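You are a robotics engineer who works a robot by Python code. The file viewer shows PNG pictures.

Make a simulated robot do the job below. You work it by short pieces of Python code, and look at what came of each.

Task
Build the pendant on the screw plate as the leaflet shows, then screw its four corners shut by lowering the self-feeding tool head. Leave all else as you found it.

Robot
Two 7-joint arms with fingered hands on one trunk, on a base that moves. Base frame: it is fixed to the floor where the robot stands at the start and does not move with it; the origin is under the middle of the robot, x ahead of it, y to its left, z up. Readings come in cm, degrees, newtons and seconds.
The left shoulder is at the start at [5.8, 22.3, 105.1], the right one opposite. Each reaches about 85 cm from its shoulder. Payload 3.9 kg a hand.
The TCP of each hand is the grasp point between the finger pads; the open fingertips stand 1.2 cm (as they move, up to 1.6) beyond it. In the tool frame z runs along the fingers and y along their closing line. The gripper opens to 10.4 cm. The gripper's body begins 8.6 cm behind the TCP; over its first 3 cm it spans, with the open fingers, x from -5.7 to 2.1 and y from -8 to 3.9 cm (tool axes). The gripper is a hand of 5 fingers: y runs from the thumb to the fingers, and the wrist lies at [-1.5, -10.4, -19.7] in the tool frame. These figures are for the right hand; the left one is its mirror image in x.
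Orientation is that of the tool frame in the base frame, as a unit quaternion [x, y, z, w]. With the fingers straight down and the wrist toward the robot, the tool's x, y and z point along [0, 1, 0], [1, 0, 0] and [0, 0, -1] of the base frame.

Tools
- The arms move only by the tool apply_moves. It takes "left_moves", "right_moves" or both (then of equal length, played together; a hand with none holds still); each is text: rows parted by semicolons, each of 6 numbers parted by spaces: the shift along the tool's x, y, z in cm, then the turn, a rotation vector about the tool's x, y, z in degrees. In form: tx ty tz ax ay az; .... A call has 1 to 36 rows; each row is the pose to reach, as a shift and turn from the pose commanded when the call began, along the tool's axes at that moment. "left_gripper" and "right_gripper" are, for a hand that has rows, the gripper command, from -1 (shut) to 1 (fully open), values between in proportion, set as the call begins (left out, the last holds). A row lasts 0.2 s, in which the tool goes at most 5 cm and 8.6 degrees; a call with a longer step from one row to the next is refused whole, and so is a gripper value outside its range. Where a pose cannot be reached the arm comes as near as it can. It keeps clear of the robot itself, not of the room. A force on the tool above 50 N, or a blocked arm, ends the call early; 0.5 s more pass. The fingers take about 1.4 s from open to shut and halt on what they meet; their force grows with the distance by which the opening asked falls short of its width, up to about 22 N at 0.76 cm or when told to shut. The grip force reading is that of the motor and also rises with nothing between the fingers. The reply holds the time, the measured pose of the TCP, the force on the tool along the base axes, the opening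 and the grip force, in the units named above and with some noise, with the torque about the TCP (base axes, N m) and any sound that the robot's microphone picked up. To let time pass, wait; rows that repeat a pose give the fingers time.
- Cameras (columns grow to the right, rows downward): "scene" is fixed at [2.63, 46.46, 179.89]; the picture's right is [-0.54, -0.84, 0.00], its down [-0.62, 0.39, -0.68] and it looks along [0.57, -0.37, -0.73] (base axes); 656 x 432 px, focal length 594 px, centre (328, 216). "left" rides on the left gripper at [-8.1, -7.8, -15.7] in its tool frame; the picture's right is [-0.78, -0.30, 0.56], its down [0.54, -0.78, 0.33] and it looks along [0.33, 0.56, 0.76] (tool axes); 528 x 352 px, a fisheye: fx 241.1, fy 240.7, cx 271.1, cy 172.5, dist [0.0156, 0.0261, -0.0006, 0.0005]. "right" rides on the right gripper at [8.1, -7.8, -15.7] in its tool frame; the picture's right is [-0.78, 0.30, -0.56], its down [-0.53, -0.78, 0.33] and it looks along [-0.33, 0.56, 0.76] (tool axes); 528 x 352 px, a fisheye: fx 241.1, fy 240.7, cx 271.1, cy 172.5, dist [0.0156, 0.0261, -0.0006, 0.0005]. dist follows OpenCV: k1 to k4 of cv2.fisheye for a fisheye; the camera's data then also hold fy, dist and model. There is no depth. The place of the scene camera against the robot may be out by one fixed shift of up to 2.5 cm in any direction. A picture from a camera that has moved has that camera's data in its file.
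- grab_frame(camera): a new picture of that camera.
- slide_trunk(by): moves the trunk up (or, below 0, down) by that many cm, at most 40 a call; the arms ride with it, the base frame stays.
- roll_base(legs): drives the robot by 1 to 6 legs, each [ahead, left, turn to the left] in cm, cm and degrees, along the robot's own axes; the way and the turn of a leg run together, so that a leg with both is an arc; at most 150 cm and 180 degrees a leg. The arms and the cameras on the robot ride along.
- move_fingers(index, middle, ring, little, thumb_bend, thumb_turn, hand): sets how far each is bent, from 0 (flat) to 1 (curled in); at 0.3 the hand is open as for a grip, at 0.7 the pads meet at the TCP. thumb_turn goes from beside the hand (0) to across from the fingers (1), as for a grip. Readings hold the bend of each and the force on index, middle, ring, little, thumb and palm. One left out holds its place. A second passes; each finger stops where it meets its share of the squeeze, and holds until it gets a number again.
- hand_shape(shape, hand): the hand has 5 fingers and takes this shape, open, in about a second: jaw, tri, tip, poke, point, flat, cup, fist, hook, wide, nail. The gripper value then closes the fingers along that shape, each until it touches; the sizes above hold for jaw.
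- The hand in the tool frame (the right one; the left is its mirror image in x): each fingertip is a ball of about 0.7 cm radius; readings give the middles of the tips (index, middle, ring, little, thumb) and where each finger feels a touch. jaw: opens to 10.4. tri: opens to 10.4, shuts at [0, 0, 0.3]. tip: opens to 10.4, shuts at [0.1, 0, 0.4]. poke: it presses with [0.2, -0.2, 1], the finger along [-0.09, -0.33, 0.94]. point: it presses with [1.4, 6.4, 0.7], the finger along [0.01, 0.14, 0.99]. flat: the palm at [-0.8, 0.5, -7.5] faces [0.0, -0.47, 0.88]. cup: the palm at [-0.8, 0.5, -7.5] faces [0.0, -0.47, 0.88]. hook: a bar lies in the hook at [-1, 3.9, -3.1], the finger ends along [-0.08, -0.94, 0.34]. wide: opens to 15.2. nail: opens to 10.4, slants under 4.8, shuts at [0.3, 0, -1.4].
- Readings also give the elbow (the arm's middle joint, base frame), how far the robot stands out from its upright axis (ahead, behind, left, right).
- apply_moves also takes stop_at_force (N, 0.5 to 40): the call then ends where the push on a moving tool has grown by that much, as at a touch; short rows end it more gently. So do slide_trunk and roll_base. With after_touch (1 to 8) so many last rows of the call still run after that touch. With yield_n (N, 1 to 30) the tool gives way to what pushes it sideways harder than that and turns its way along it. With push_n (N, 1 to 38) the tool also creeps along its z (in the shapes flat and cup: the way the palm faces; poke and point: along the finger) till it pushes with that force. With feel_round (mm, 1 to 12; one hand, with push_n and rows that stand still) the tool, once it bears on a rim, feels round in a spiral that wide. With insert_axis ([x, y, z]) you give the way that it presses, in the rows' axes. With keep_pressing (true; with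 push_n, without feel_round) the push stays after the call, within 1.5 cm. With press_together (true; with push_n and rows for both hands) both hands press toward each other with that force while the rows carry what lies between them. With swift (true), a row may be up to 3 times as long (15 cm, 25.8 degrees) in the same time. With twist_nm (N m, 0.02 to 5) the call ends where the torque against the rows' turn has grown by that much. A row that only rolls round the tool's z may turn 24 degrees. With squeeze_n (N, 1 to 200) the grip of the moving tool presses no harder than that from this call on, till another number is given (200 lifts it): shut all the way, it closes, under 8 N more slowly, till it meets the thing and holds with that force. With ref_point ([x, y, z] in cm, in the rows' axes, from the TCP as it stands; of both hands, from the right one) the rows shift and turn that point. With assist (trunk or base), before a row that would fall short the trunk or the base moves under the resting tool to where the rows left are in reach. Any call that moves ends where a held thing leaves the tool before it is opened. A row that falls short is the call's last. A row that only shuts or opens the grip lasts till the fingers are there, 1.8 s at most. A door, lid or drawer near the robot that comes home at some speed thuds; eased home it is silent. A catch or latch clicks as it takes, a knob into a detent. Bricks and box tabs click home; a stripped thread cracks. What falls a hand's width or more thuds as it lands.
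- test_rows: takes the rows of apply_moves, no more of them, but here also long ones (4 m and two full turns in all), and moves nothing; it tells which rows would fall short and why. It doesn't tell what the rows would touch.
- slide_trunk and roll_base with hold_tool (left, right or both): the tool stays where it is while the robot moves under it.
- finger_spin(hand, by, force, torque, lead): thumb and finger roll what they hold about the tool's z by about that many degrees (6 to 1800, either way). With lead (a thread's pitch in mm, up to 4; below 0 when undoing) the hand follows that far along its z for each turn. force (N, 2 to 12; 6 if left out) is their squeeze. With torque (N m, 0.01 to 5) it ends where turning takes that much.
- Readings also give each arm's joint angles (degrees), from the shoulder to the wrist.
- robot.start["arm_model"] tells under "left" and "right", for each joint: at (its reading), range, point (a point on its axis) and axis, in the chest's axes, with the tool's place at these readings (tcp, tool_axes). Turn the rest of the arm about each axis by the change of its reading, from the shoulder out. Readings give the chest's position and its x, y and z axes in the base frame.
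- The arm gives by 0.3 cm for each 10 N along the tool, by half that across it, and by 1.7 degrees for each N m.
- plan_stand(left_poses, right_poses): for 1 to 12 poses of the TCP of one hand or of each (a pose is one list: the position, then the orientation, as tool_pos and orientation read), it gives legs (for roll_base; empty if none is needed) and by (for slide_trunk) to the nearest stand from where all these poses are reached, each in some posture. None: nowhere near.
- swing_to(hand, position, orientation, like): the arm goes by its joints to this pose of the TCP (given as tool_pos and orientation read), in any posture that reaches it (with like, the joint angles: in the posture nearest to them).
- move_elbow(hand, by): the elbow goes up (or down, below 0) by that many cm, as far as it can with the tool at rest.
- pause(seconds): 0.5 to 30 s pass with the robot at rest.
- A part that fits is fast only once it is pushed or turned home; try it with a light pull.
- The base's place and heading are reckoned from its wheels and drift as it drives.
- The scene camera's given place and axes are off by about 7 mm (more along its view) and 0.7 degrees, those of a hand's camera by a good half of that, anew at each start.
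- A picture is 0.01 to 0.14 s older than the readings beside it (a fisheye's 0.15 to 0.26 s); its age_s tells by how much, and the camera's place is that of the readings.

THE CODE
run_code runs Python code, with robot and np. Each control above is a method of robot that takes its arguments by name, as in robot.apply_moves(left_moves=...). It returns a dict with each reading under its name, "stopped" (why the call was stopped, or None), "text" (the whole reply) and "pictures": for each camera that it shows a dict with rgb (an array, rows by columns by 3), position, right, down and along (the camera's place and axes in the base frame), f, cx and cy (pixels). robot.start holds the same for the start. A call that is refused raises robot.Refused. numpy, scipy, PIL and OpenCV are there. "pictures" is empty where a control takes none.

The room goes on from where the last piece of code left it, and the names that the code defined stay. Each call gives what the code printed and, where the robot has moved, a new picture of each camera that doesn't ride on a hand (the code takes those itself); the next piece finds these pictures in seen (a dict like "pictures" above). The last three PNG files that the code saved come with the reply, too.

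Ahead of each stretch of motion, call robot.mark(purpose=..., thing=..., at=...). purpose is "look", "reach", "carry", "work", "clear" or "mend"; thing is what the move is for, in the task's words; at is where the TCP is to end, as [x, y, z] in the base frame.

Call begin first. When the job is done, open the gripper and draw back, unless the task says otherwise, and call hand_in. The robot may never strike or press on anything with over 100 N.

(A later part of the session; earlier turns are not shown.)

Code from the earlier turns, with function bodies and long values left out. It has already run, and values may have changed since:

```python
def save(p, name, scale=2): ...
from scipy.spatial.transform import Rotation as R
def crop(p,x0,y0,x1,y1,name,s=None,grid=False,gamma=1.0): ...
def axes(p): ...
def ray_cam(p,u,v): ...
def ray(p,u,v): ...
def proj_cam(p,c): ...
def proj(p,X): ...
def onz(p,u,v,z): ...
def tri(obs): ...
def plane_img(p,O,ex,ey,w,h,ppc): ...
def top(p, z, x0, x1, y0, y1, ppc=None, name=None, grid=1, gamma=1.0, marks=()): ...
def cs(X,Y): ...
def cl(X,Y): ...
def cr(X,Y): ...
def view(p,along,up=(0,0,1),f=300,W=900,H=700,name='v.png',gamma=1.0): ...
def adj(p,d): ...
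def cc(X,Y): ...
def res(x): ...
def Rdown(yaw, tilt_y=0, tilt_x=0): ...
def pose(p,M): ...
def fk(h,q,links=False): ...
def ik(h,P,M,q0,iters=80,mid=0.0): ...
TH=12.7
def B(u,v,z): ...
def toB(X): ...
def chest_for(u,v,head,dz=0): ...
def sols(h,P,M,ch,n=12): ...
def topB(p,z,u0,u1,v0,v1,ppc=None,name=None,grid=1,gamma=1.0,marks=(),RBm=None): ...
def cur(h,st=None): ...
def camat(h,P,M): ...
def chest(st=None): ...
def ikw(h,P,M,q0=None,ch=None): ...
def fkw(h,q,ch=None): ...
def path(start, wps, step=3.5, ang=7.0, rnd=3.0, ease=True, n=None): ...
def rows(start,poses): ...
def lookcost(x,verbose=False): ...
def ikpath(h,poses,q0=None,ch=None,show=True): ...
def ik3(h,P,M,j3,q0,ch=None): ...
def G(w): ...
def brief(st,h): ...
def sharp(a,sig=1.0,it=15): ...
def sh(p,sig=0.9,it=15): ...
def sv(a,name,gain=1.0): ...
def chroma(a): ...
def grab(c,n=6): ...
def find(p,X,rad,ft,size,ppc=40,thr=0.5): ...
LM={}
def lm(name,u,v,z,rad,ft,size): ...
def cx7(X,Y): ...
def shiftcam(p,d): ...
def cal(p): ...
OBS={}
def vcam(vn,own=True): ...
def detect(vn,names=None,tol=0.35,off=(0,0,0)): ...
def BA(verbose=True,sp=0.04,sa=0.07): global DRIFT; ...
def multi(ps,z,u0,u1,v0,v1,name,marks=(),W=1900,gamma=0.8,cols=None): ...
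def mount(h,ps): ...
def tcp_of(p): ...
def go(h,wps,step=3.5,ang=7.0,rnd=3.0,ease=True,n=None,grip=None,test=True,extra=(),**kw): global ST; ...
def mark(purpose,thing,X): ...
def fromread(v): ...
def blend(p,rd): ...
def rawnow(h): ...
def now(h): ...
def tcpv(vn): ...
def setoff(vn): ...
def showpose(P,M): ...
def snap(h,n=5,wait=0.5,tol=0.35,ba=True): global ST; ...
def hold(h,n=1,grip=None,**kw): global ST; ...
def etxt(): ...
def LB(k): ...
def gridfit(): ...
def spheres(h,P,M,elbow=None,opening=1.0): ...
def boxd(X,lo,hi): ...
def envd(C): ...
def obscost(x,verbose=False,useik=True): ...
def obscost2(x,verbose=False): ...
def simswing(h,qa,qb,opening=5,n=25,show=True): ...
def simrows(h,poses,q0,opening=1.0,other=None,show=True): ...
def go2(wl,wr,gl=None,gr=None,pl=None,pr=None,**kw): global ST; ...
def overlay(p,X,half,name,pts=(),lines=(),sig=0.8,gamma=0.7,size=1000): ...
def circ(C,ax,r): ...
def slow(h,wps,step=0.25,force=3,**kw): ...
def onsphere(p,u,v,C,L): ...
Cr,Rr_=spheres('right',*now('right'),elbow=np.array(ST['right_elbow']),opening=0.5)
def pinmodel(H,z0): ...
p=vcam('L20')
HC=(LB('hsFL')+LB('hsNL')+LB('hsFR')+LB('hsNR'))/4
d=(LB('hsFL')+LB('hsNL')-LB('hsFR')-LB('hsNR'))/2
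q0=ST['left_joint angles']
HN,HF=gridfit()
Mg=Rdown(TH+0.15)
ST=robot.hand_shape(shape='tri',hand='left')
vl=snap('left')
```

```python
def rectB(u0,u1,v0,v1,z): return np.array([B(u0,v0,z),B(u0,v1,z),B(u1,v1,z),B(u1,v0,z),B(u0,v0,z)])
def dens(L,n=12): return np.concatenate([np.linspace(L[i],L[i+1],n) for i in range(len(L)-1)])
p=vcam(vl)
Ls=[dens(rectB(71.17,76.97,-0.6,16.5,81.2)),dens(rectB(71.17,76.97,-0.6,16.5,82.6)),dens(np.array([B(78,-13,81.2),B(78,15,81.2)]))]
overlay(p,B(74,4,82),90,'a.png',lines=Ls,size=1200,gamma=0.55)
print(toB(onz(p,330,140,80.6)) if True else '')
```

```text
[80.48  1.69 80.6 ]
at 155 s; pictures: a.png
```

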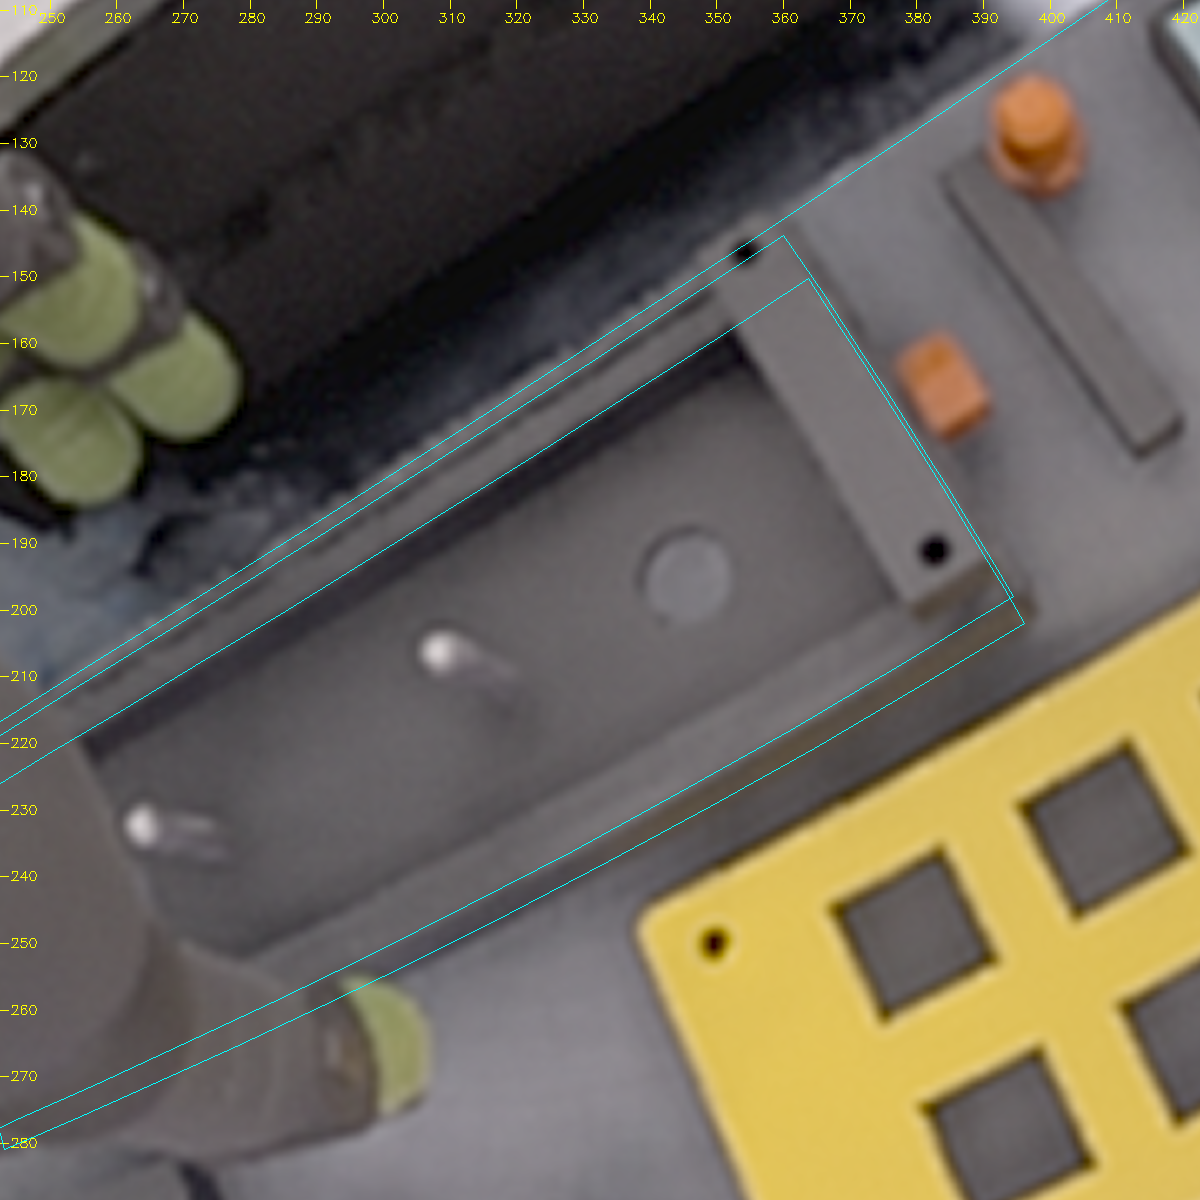

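```python
go('left',[(B(74.07,7.95,82.6),Mg)],step=0.6,rnd=0.1,grip=G(7.1),stop_at_force=4)
hold('left',1,grip=-1,squeeze_n=12)
print(ST['left_fingertips'],ST.get('left_touch'))
```

```text
left t 157.3 B [73.95  7.94 82.53] yaw -0.0 zax [ 0. -0. -1.] F [-0.86 -0.63 -0.4 ] T [0.01 0.01 0.01] w 7.11 gf 0.1 ff [0.1, 0.1, 0.0, 0.0, 0.1, 0.1]
   q [101.5, 21.6, -96.6, 116.1, 51.7, -88.1, 97.4] elbow [ 63.68  39.67 105.52] tips [-0.92, 4.26, 0.25] [-0.05, -4.32, 0.29] stopped: None
["left joints allow a turn about the tool's z of: [240.0, -90.0]"]
left t 158.5 B [73.93  7.95 82.51] yaw -0.0 zax [ 0.  0. -1.] F [-0.5   0.52  0.5 ] T [ 0.    0.01 -0.01] w 5.56 gf 11.8 ff [3.1, 4.0, 0.1, 0.0, 7.5, 0.0]
   q [101.5, 21.6, -96.6, 116.1, 51.8, -88.1, 97.5] elbow [ 63.68  39.67 105.52] tips [-0.9, 3.42, 0.45] [-0.16, -3.6, 0.33] stopped: None
[[-0.9, 3.42, 0.45], [0.9, 3.53, 0.38], [2.48, -0.65, -5.69], [3.53, -0.82, -6.24], [-0.16, -3.6, 0.33]] [[-0.91, 3.0, 0.4], [0.83, 3.05, 0.36], None, None, [0.01, -3.0, 0.32]]
at 158 s; pictures: scene
```

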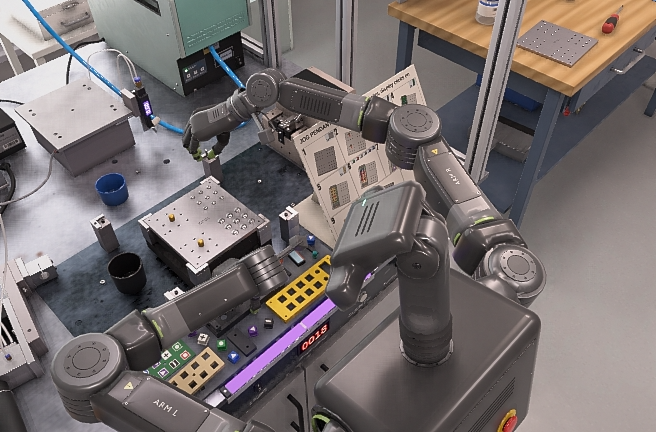

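```python
from scipy.optimize import least_squares
RBm=np.array([B(1,0,0),B(0,1,0),B(0,0,1)]).T
def Rz(a): return R.from_euler('z',a,degrees=True).as_matrix()
def mkmodel(names,C,M):
    return {k:dict(x=M.T@(LM[k]['X']-C),rad=LM[k]['rad'],ft=LM[k]['ft'],size=LM[k]['size']) for k in names}
def ppose(C,M):
    m=RBm.T@M; return '%s yaw %.2f, slope along a %.2f, along b %.2f'%(toB(C),np.degrees(np.arctan2(m[1,0],m[0,0])),np.degrees(np.arcsin(m[2,0])),np.degrees(np.arcsin(m[2,1])))
def partfit(model,vns,C,M,tol=0.35,sp=0.3,sa=3.0,skip=(),manual=(),verbose=True):
    C0,M0=C.copy(),M.copy()
    for it,t in enumerate((tol,0.2)):
        obs=[(vcam(vn),k,np.array(uv,float),vn) for vn,k,uv in manual]
        for vn in vns:
            p=vcam(vn)
            for k,l in model.items():
                if (vn,k) in skip or k in skip or l['ft'] is None: continue
                X=C+M@l['x']; f=find(p,X,l['rad'],l['ft'],l['size'])
                if f and np.linalg.norm(f[1]-X)<t: obs.append((p,k,f[0],vn))
        def res(x):
            Mx=R.from_rotvec(np.radians(x[3:])).as_matrix()@M0
            return np.r_[np.concatenate([(proj(p,C0+x[:3]+Mx@model[k]['x'])-uv)/0.35 for p,k,uv,vn in obs]+[[]]),x[:3]/sp,x[3:]/sa]
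        r=least_squares(res,np.zeros(6),loss='soft_l1'); x=r.x
        C=C0+x[:3]; M=R.from_rotvec(np.radians(x[3:])).as_matrix()@M0
    if verbose:
        e=r.fun[:-6].reshape(-1,2)*0.35
        print([(o[3],o[1],round(float(np.hypot(*a)),1)) for o,a in zip(obs,e)])
        print('part',ppose(C,M),'sd',np.round(np.sqrt(np.diag(np.linalg.inv(r.jac.T@r.jac))),2))
    return C,M
def inhand(C,M,P,Mt): return Mt.T@(C-P),Mt.T@M
def tcpfor(ih,C,M): Mt=M@ih[1].T; return C-Mt@ih[0],Mt
def partat(ih,P,Mt): return P+Mt@ih[0],Mt@ih[1]
hn=['hp1','hp2','hsFL','hsNL','hsFR','hsNR']
Ch=B(HC[0],HC[1],81.2); Mh=Rz(TH+90.15); HOUS=mkmodel(hn,Ch,Mh)
for k in hn: LM[k]['gone']=True; print(k,np.round(HOUS[k]['x'],2))
P,M=now('left'); print(showpose(P,M)); ih=inhand(Ch,Mh,P,M)
PC=B(*((HN+HF)/2)); YAW=TH+np.degrees(np.arctan2(HF[1]-HN[1],HF[0]-HN[0])); MP=Rz(YAW); print(toB(PC),YAW-TH)
Pt,Mt=tcpfor(ih,PC+[0,0,2.0],MP); print(showpose(Pt,Mt))
mark('carry','black housing',Pt-[0,0,2.0])
go('left',[(P+[0,0,9.5],M),(B(80,7.9,95.5),Rdown(TH-30)),(Pt+[0,0,2.5],Mt),(Pt,Mt)],step=3.0,ang=6.5)
vl=snap('left'); vr=snap('right',wait=0)
C,Mm=partfit(HOUS,[vl,vr],*partat(ih,*tcpv(vl)))
crop(vcam(vl),0,0,528,352,'a.png',gamma=0.6); crop(vcam(vr),0,0,528,352,'b.png',gamma=0.6)
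```

```text
hp1 [2.88 0.01 2.25]
hp2 [-2.05  0.01  2.24]
hsFL [ 8.   -2.31  2.58]
hsNL [7.99 2.28 2.57]
hsFR [-7.99 -2.3   2.59]
hsNR [-8.    2.3   2.59]
[74.03  8.01 82.56] yaw -0.09 zax [0.0027, 0.0018]
[91.25  7.77 88.9 ] 0.1809213867717272
[91.3   7.8  92.26] yaw -90.06 zax [0.0018, -0.0027]
left t 163.7 B [91.41  7.92 92.16] yaw -89.7 zax [-0. -0. -1.] F [ 0.66 -0.25 -2.5 ] T [-0.02 -0.01  0.02] w 5.33 gf 12.3 ff [5.8, 5.8, 0.1, 0.0, 11.7, 0.1]
   q [100.7, 5.6, -69.8, 35.1, 106.0, -83.5, -59.9] elbow [ 65.39  30.82 106.21] tips [-0.9, 3.38, 0.36] [-0.09, -3.64, 0.36] stopped: None
["left joints allow a turn about the tool's z of: [0.0, -160.0]"]
L49 landmarks 22 TCP [91.35  7.91 92.28] yaw -89.76 zax [-0.0001, -0.0024] VD [-0.01 -0.04 -0.03 -0.05 -0.03 -0.  ] F [-0.32 -0.95 -2.4 ] w 5.34
R50 landmarks 7 TCP [100.72  -5.61  96.11] yaw 63.43 zax [0.3386, 0.0625] VD [ 0.03 -0.02  0.07 -0.   -0.03  0.  ] F [ 0.29 -0.07  0.5 ] w 1.15
[('L49', 'hp2', 0.4), ('L49', 'hsNL', 0.1), ('L49', 'hsFR', 0.2), ('L49', 'hsNR', 0.1), ('R50', 'hsFL', 0.3), ('R50', 'hsNL', 0.2), ('R50', 'hsFR', 0.2)]
part [91.33  7.93 90.86] yaw 1.29, slope along a -0.64, along b -0.04 sd [0.02 0.03 0.02 0.56 0.27 0.11]
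at 164 s; pictures: scene, a.png, b.png
```

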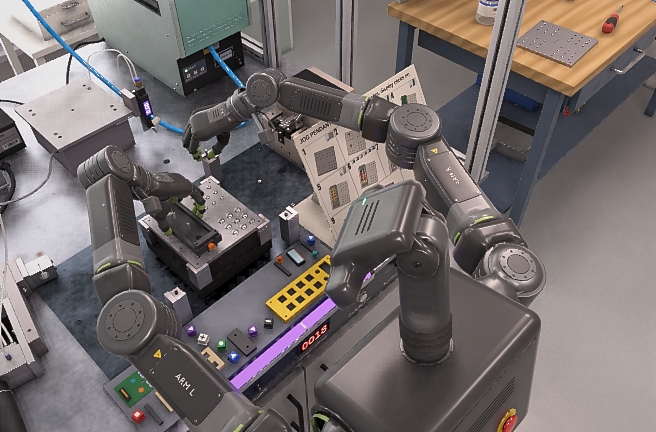

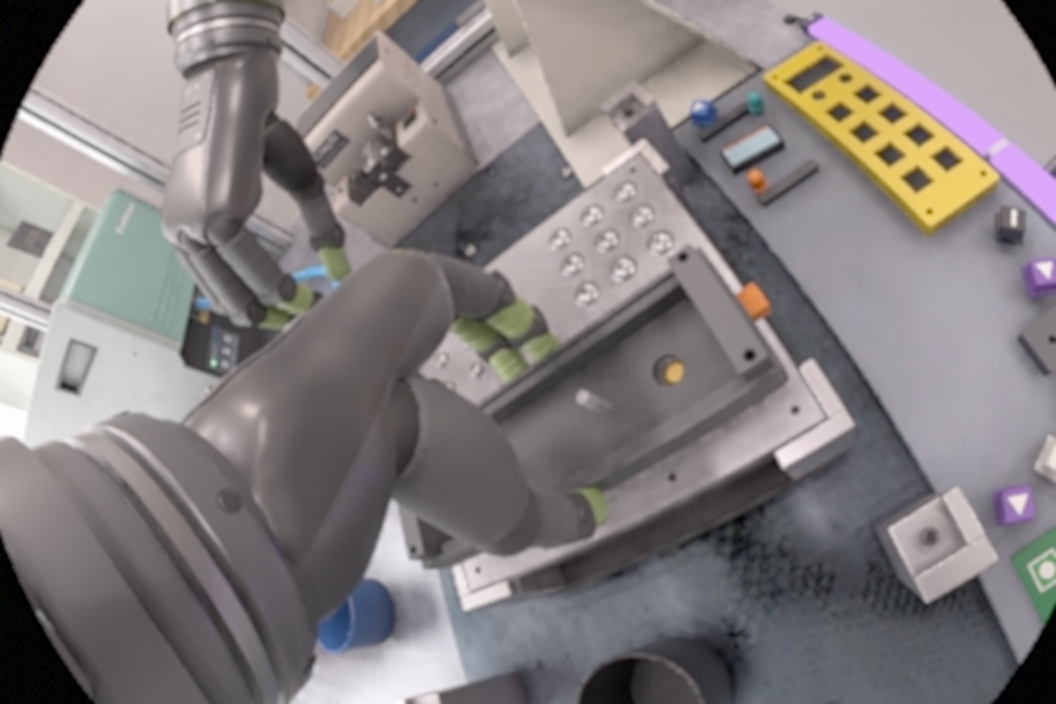

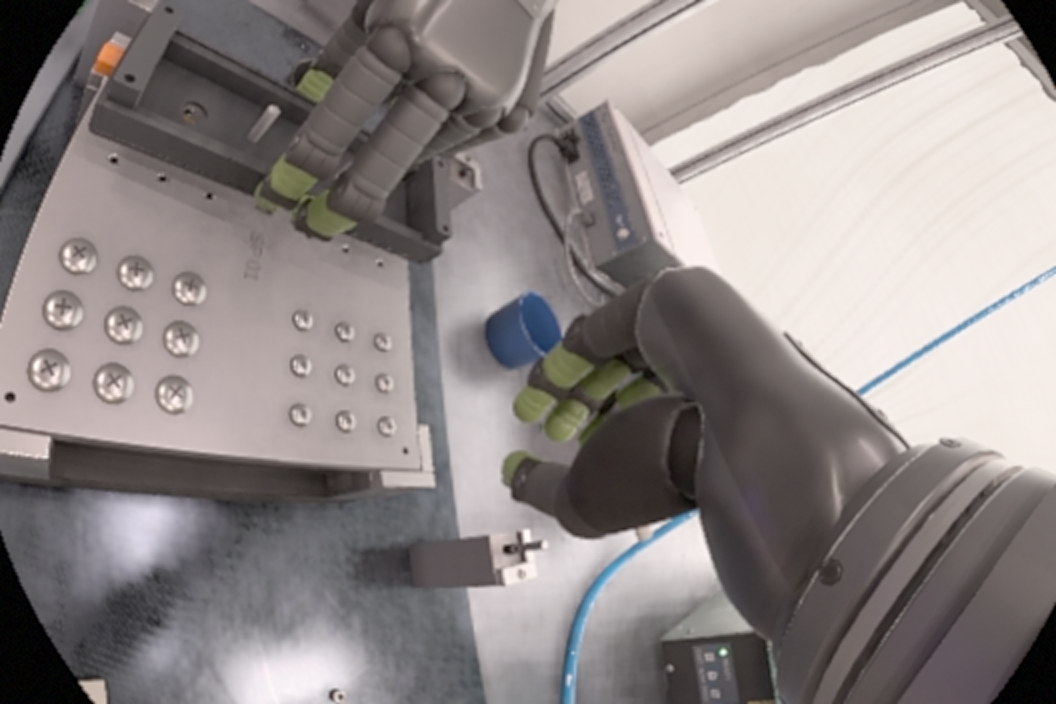

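```python
ih=inhand(C,Mm,*tcpv(vl))
P1,M1=tcpfor(ih,PC+[0,0,1.6],MP); P2,M2=tcpfor(ih,PC+[0,0,-0.15],MP); print(showpose(P1,M1))
mark('carry','black housing',P2)
go('left',[(P1,M1)],n=2,ease=False)
slow('left',[(P2,M2)],step=0.22,force=4)
print(ppose(*partat(ih,*now('left'))))
vl=snap('left'); vr=snap('right',wait=0)
C,Mm=partfit(HOUS,[vl,vr],*partat(ih,*tcpv(vl)))
crop(vcam(vl),200,80,450,300,'a.png',gamma=0.6); crop(vcam(vr),0,0,280,200,'b.png',gamma=0.6)
```

```text
[91.25  7.74 91.91] yaw -90.88 zax [0.0111, -0.0018]
left t 165.0 B [91.29  7.83 91.92] yaw -90.8 zax [ 0.01 -0.   -1.  ] F [-0.39  0.09 -2.2 ] T [ 0.02 -0.    0.  ] w 5.34 gf 12.2 ff [6.0, 5.9, 0.1, 0.1, 12.0, 0.0]
   q [100.3, 5.8, -69.8, 35.8, 105.7, -83.3, -60.7] elbow [ 64.99  30.78 106.02] tips [-0.79, 3.39, 0.4] [0.06, -3.58, 0.31] stopped: None
["left joints allow a turn about the tool's z of: [0.0, -160.0]"]
left t 167.5 B [91.32  7.75 90.48] yaw -90.8 zax [ 0.01 -0.   -1.  ] F [ 0.28 -0.58 -0.6 ] T [-0.06  0.03  0.05] w 4.83 gf 11.8 ff [5.4, 5.4, 0.0, 0.0, 10.9, 0.1]
   q [98.8, 5.9, -69.5, 36.2, 104.9, -82.2, -61.2] elbow [ 65.56  31.01 105.35] tips [-0.95, 3.16, 0.43] [-0.08, -3.21, 0.33] stopped: stopped in row 9 (left hand): the force on the tool changed by as much as was asked; the commanded pose now lies on the row's line, as far along as the tool got
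["left joints allow a turn about the tool's z of: [0.0, -160.0]", "stopped in row 9 (left hand): the force on the tool changed by as much as was asked; the commanded pose now lies on the row's line, as far along as the tool got"]
[91.28  7.72 89.06] yaw 0.30, slope along a 0.00, along b -0.04
L51 landmarks 20 TCP [91.33  7.66 90.63] yaw -90.70 zax [0.0119, -0.0013] VD [-0.01  0.05  0.06 -0.03  0.04  0.1 ] F [ 1.35 -0.82  1.5 ] w 4.82
R52 landmarks 2 TCP [100.65  -5.6   96.2 ] yaw 63.43 zax [0.339, 0.0609] VD [ 0.04  0.01  0.03  0.02 -0.03  0.01] F [ 0.69 -0.57  0.1 ] w 1.15
[('L51', 'hp2', 0.3), ('L51', 'hsNL', 0.2), ('L51', 'hsFR', 0.1), ('L51', 'hsNR', 0.1), ('R52', 'hsFL', 0.2), ('R52', 'hsFR', 0.1), ('R52', 'hsNR', 0.1)]
part [91.25  7.71 89.12] yaw 0.16, slope along a 0.17, along b 0.14 sd [0.01 0.03 0.02 0.46 0.18 0.12]
at 168 s; pictures: scene, a.png, b.png
```

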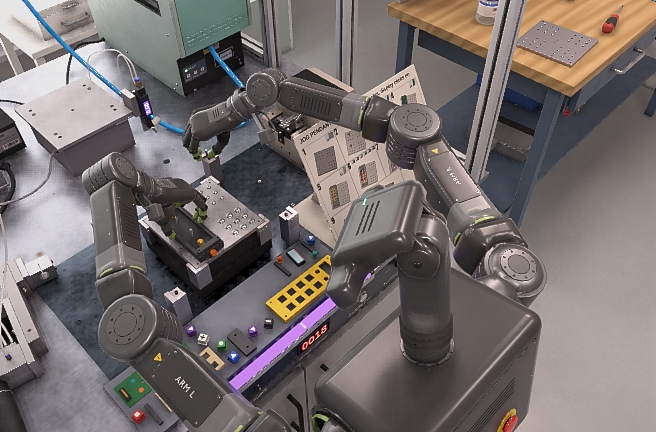

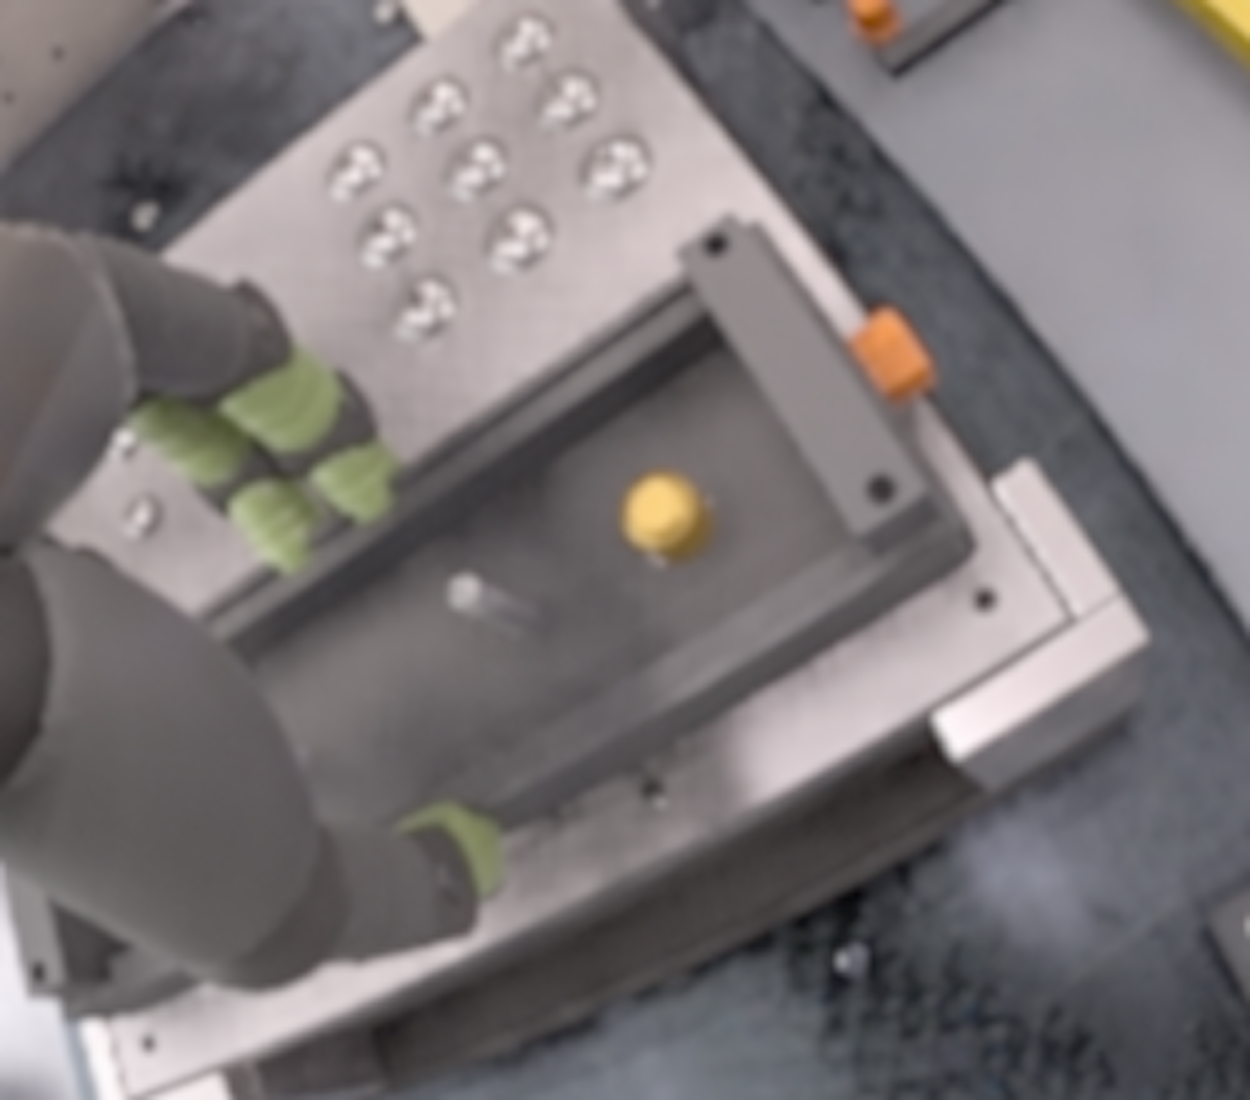

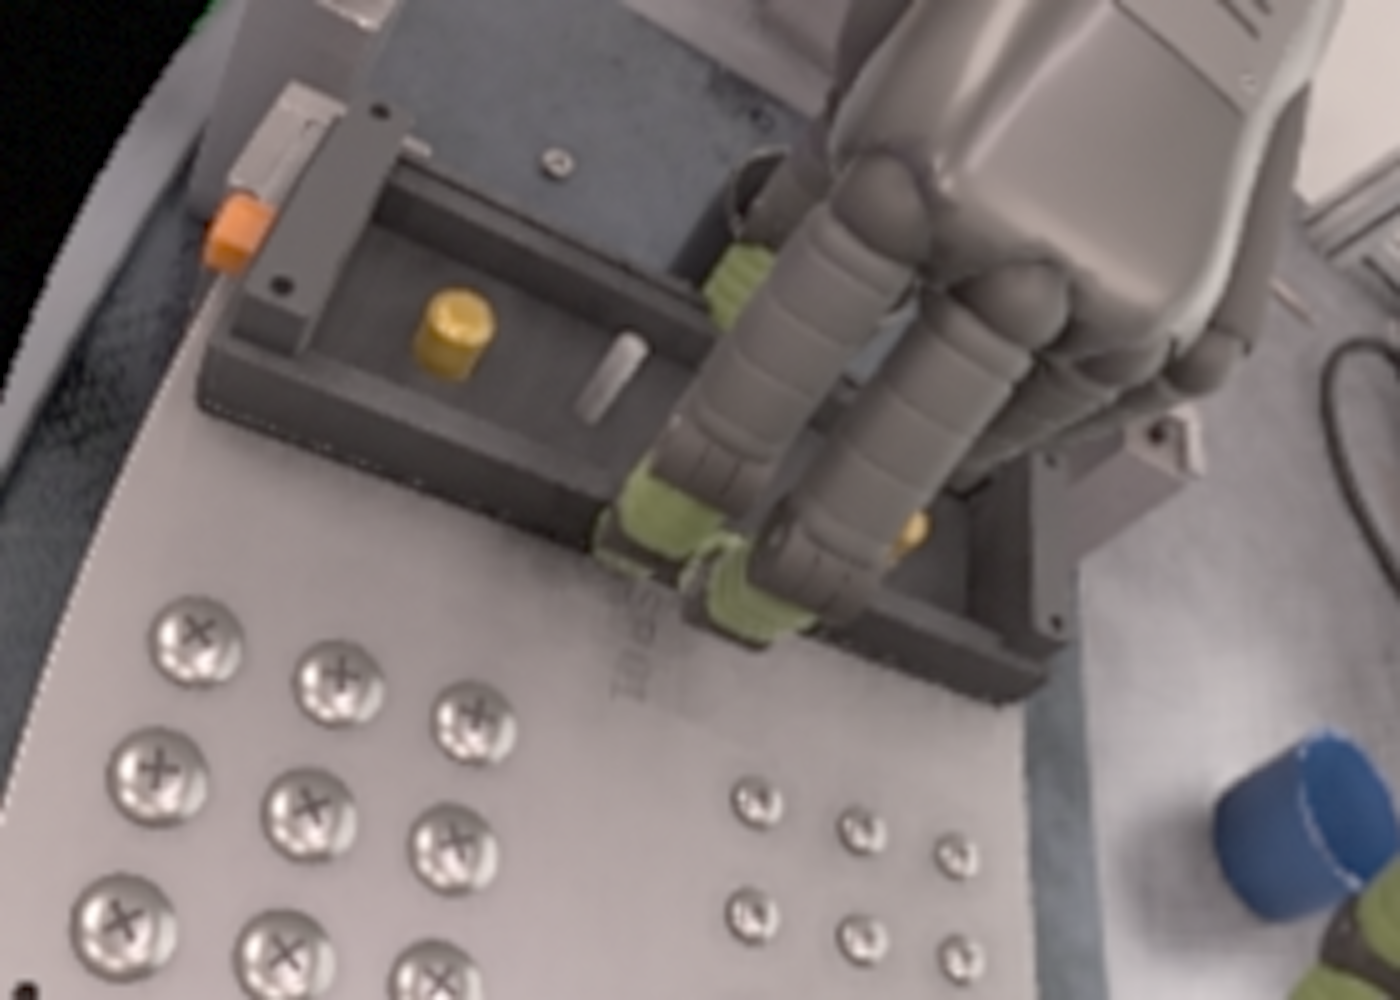

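```python
multi([vcam('L0'),vcam('L2'),vcam('S3'),vcam('L48')],81.3,62,79,18,39,'a.png',cols=2,gamma=0.7)
print([v for v in OBS if 'pcbteal' in OBS[v]],[v for v in OBS if 'gr0' in OBS[v]])
p=vcam('S0'); uv=proj(p,B(71,28,81.3)); print(uv); crop(p,int(uv[0])-60,int(uv[1])-50,int(uv[0])+60,int(uv[1])+50,'b.png',gamma=0.8)
p=vcam('L0'); uv=proj(p,B(71,28,81.3)); print(uv); crop(p,int(uv[0])-70,int(uv[1])-60,int(uv[0])+70,int(uv[1])+60,'c.png',gamma=0.8)
```

```text
['S0', 'S1', 'L0', 'L1', 'L2'] ['S0', 'S1', 'L0', 'L1', 'L48']
[169.01 375.74]
[253.87 172.17]
at 168 s; pictures: a.png, b.png, c.png
```

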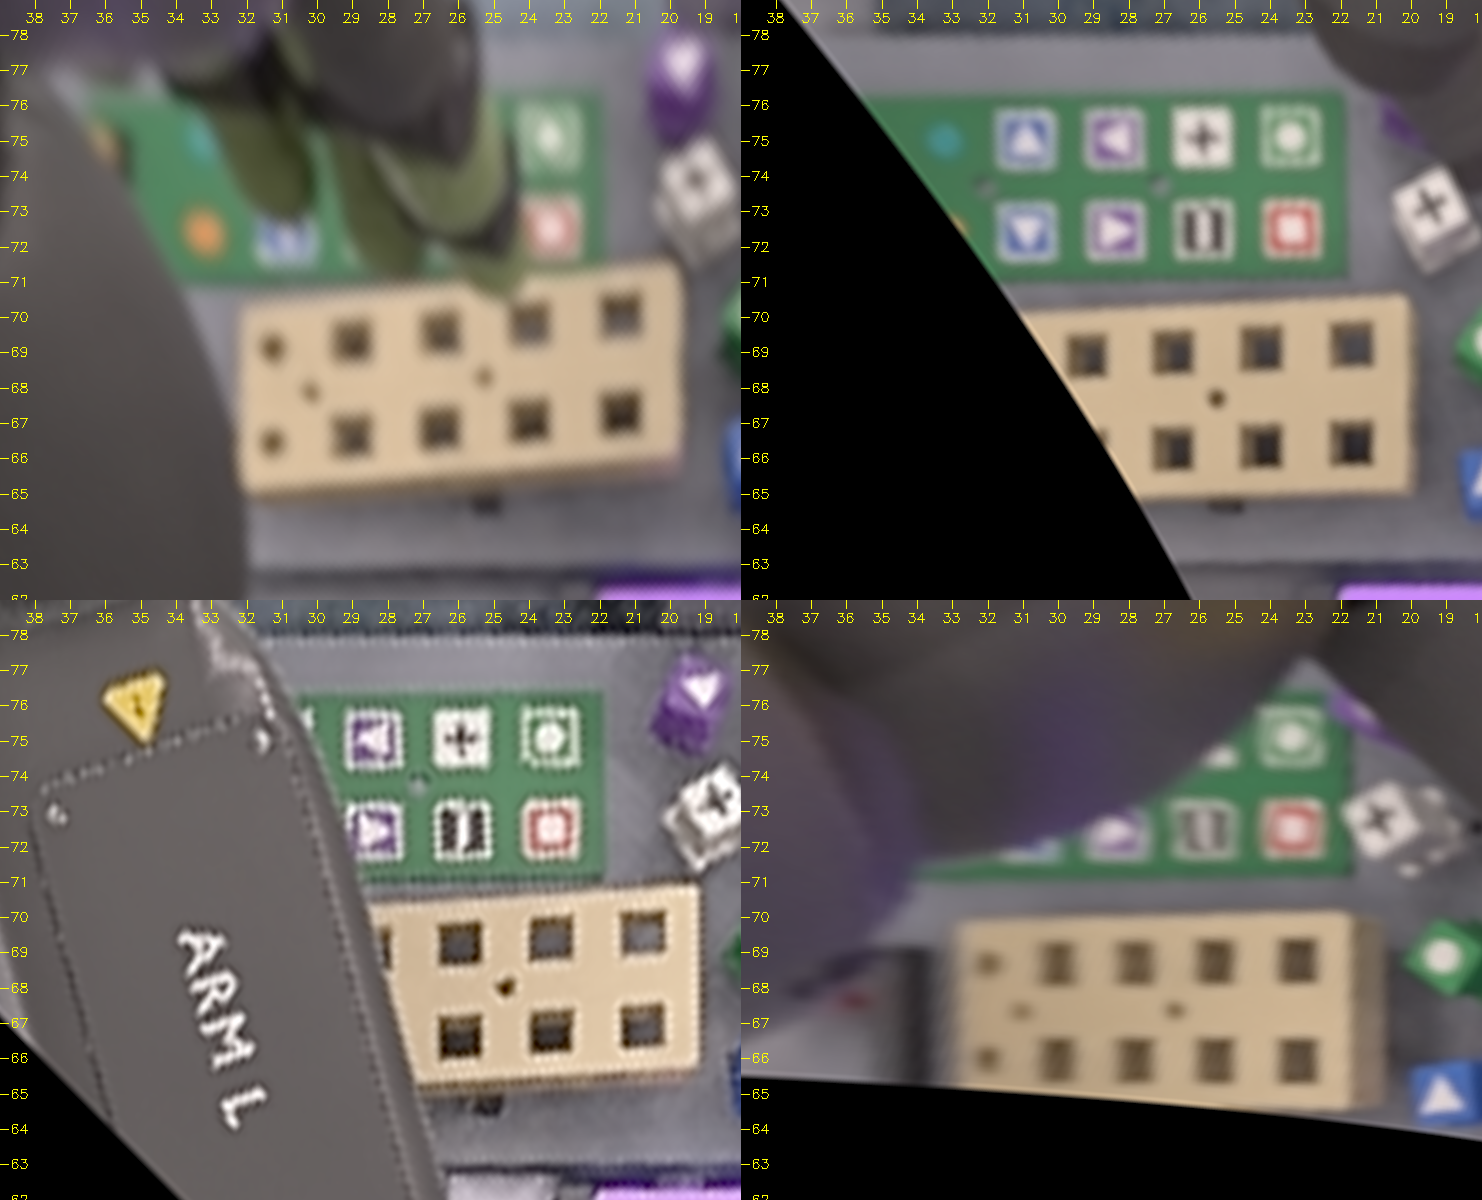

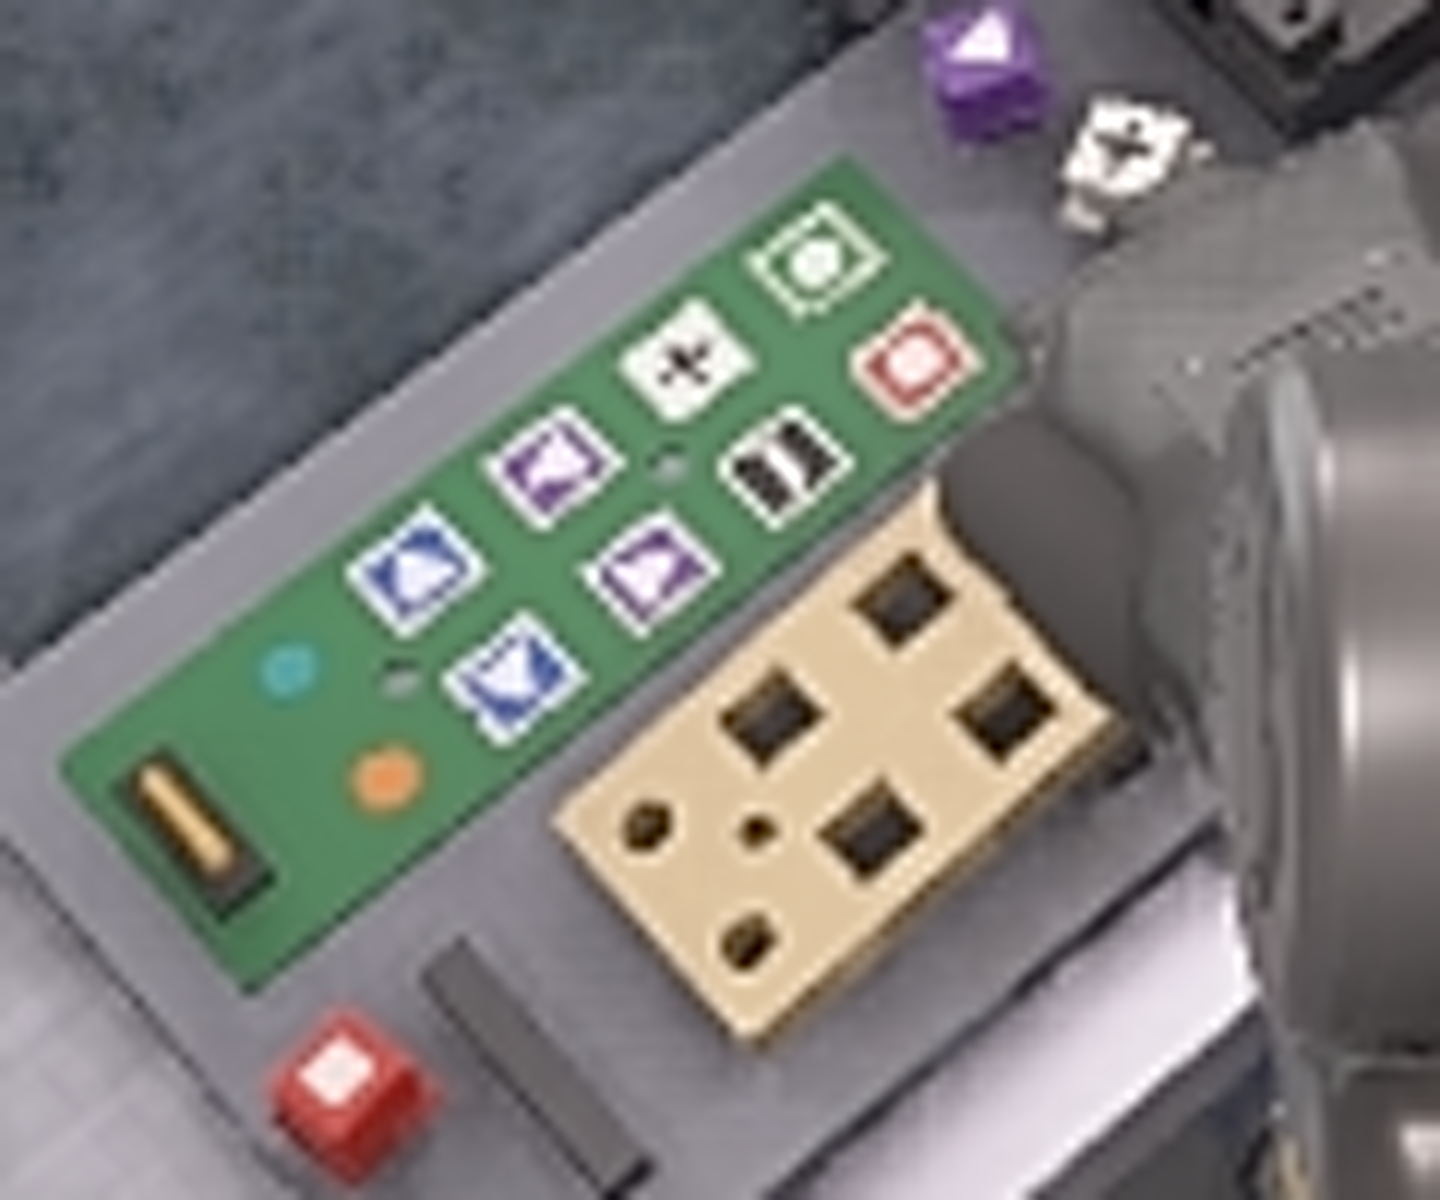

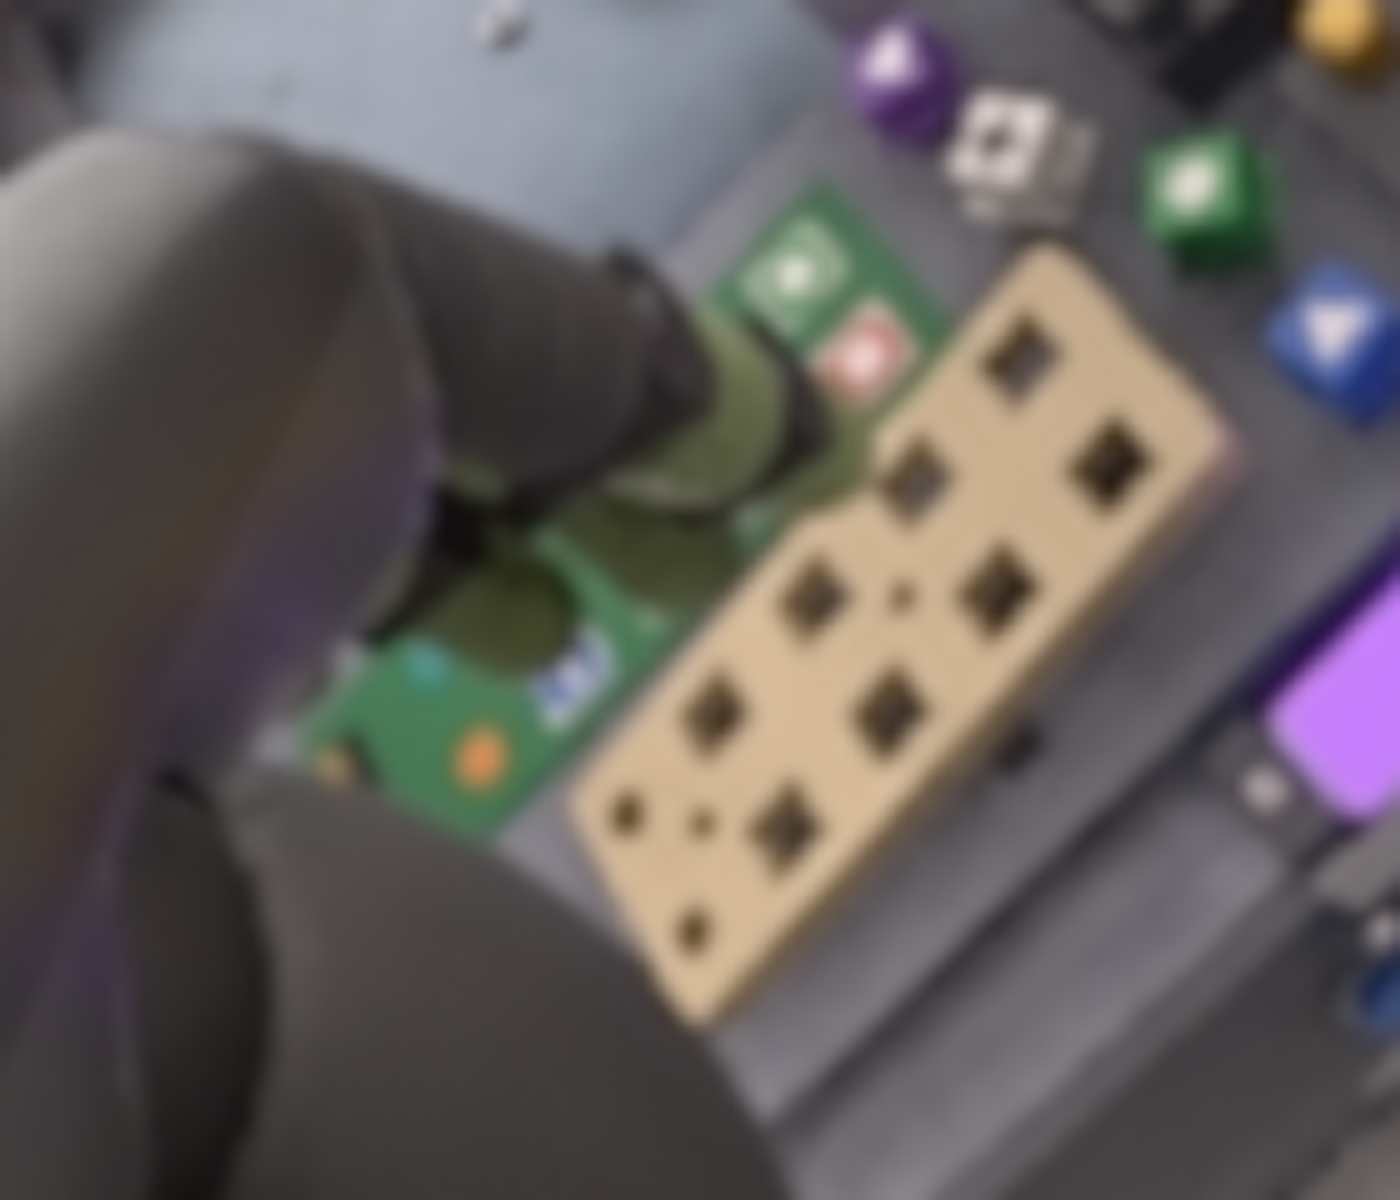

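```python
multi([vcam('S0'),vcam('L1'),vcam('R1'),vcam('L0')],81.8,69,78,30,39,'a.png',cols=2,gamma=0.7)
q0=ST['left_joint angles']; s=now('left')
Mg=Rdown(TH+90)
ps=path(s,[(s[0]+[0,0,5],s[1]),(B(82,22,98),Rdown(TH)),(B(73.7,35.1,90),Mg),(B(73.7,35.1,82),Mg)])
print(len(ps)); simrows('left',ps,q0,other=(Cr,Rr_))
print(robot.test_rows(left_moves=rows(s,ps[::2]+ps[-1:]))['text'])
print(robot.start['arm_model']['left'])
```

```text
32
[91.3  7.7 92.1] [100   5 -69  33 105 -84 -62] 0.01 elbow [ 65.  30. 106.]
[88.6 11.9 96.3] [102  24 -73  69  97 -72 -19] 0.0 elbow [ 63.  41. 107.]
[85.1 17.3 97.2] [107  37 -79  94  79 -72  29] 0.0 elbow [ 60.  48. 109.]
[81.6 22.6 97.6] [112  42 -83 107  69 -88  68] 0.0 elbow [ 58.  50. 111.]
[78.5 27.5 94.6] [ 111   43  -87  112   66 -107  101] 0.0 elbow [ 58.  50. 110.]
[75.4 32.5 91.6] [ 119   42 -103  111   78 -113  134] 0.0 elbow [ 57.  50. 113.]
[73.7 35.1 83. ] [ 114   42 -113  109   80 -108  154] 0.0 elbow [ 58.  50. 111.]
[73.7 35.1 82. ] [ 113   42 -113  109   79 -107  154] 0.01 elbow [ 58.  50. 110.]
env -3.8 (sphere 0, row 31) other 5.0 ikerr 0.01
left hand would fall short: row 15, 16, 17 (row 15: joint 6, 7 at its end (1 is at the shoulder); short by 0.4 cm and 52.0 degrees; another posture of the arm reaches the last pose; with assist the robot looks for a place from which the rows are in reach)
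left fingertips at the last pose, as now bent (base frame): [[64.4, 53.7, 81.3], [62.7, 53.3, 81.3], [61.9, 49.6, 88.3], [60.7, 49.1, 88.8], [64.9, 47.4, 81.5]]
{'at': [52.65, 48.55, -3.17, 116.72, 53.28, -110.65, 23.27], 'range': [[-66.0, 170.0], [-23.0, 147.0], [-147.0, 147.0], [2.0, 144.0], [-164.0, 164.0], [-115.0, 115.0], [-172.0, 172.0]], 'point': [[3.77, 15.24, 0.05], [3.77, 22.19, 0.06], [8.95, 29.56, -3.87], [22.3, 46.69, -11.49], [27.03, 44.41, -3.12], [33.86, 36.78, 14.72], [37.87, 36.79, 10.95]], 'axis': [[0.0002, -1.0, -0.0011], [0.6049, -0.0008, 0.7963], [-0.527, -0.7501, 0.3996], [0.5626, -0.6603, -0.4975], [-0.332, 0.3707, -0.8674], [-0.2705, -0.9184, -0.2889], [-0.7285, -0.0009, 0.685]], 'slides': [False, False, False, False, False, False, False], 'tcp': [47.5, 35.31, -2.95], 'tool_axes': [[-0.0002, 1.0, 0.0011], [0.9855, 0.0, 0.1696], [0.1696, 0.0011, -0.9855]]}
at 168 s; pictures: scene, a.png
```

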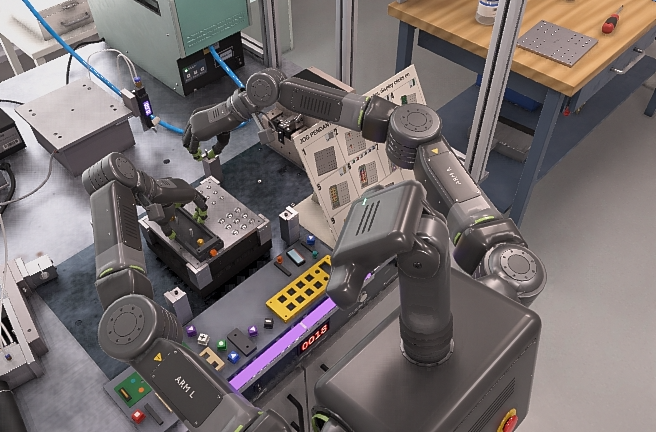

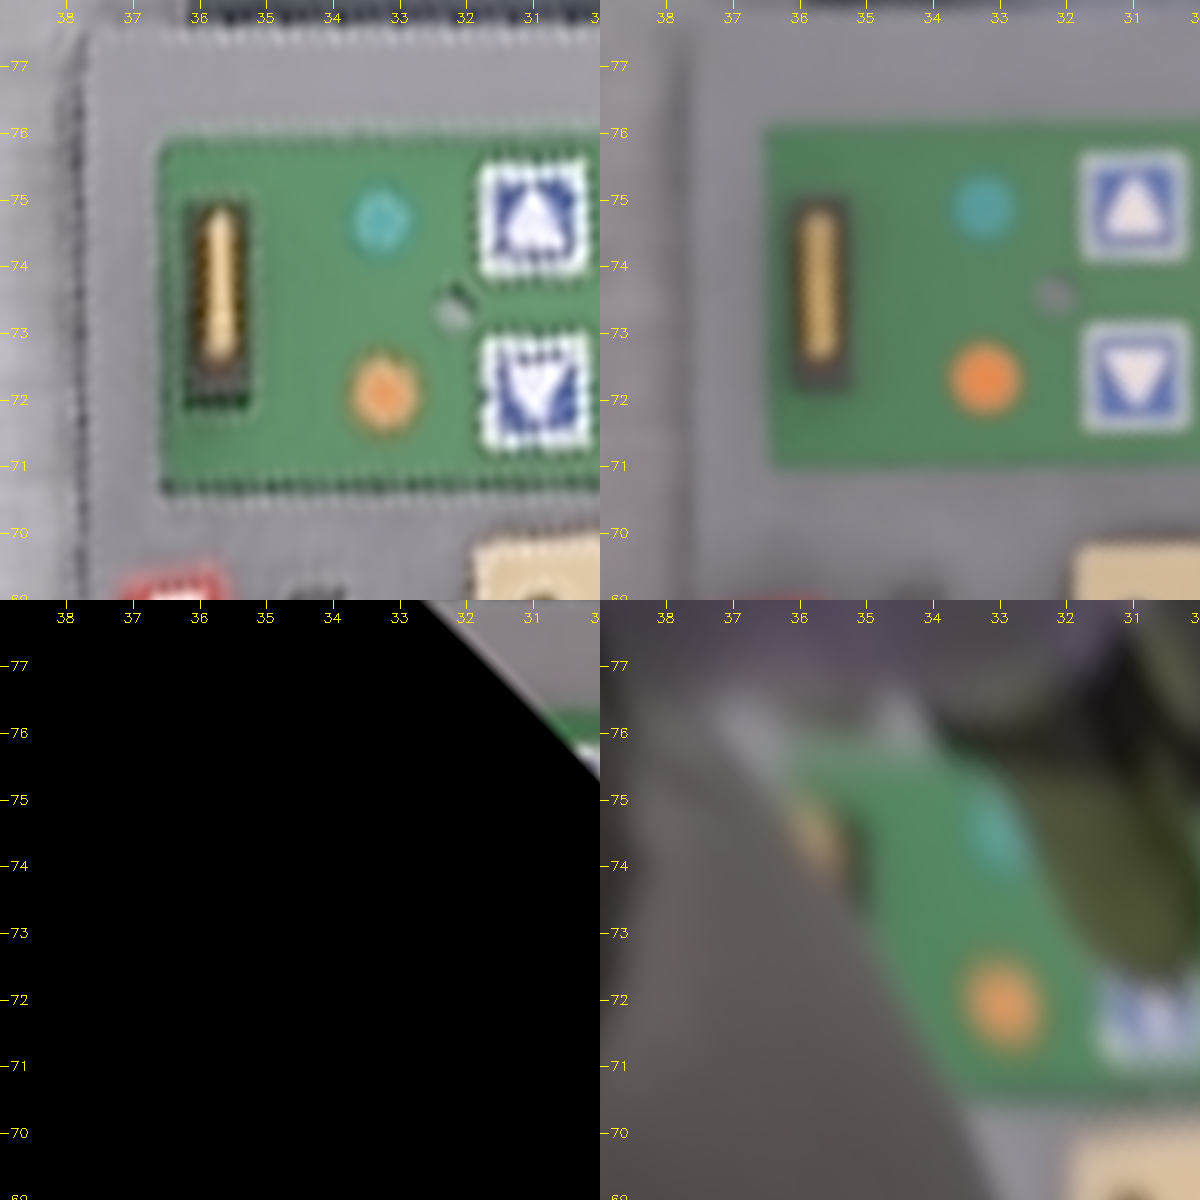

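```python
for tx,ty in ((8,0),(8,-8),(14,0),(14,-8),(8,8)):
    Mg=Rdown(TH+90,ty,tx)
    ps=path(s,[(s[0]+[0,0,5],s[1]),(B(84,22,96),Rdown(TH,ty/2,tx/2)),(B(73.7,35.7,87),Mg),(B(73.7,35.7,82.5),Mg)],ang=8)
    o=ikpath('left',ps,q0,show=False)
    print(tx,ty,len(ps),np.round(o[-1][0]),np.round(np.min([a[0] for a in o],0)))
    print(robot.test_rows(left_moves=rows(s,ps))['text'].split('\n')[0])
```

```text
8 0 27 [ 104.   50.  -99.  110.   76. -109.  148.] [ 100.    5.  -99.   33.   68. -112.  -62.]
left hand would fall short: row 26, 27 (row 26: joint 6, 7 at its end (1 is at the shoulder); short by 0.3 cm and 51.0 degrees; another posture of the arm reaches the last pose; with assist the robot looks for a place from which the rows are in reach)
8 -8 27 [ 100.   53.  -94.  116.   68. -109.  153.] [ 100.    5.  -94.   33.   66. -112.  -62.]
left hand would fall short: row 26, 27 (row 26: joint 6, 7 at its end (1 is at the shoulder); short by 0.3 cm and 42.0 degrees; another posture of the arm reaches the last pose; with assist the robot looks for a place from which the rows are in reach)
14 0 27 [  99.   53.  -91.  110.   76. -107.  145.] [  99.    5.  -91.   33.   72. -111.  -62.]
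left hand would fall short: row 26, 27 (row 26: joint 6, 7 at its end (1 is at the shoulder); short by 0.4 cm and 52.0 degrees; another posture of the arm reaches the last pose; with assist the robot looks for a place from which the rows are in reach)
14 -8 27 [  98.   57.  -91.  116.   70. -105.  150.] [  98.    5.  -91.   33.   70. -108.  -62.]
every row is in reach
8 8 27 [ 108.   46. -104.  103.   84. -109.  143.] [ 100.    5. -104.   33.   69. -112.  -62.]
left hand would fall short: row 25, 26, 27 (row 25: joint 6, 7 at its end (1 is at the shoulder); short by 0.4 cm and 60.0 degrees; another posture of the arm reaches the last pose; with assist the robot looks for a place from which the rows are in reach)
at 168 s; pictures: scene
```

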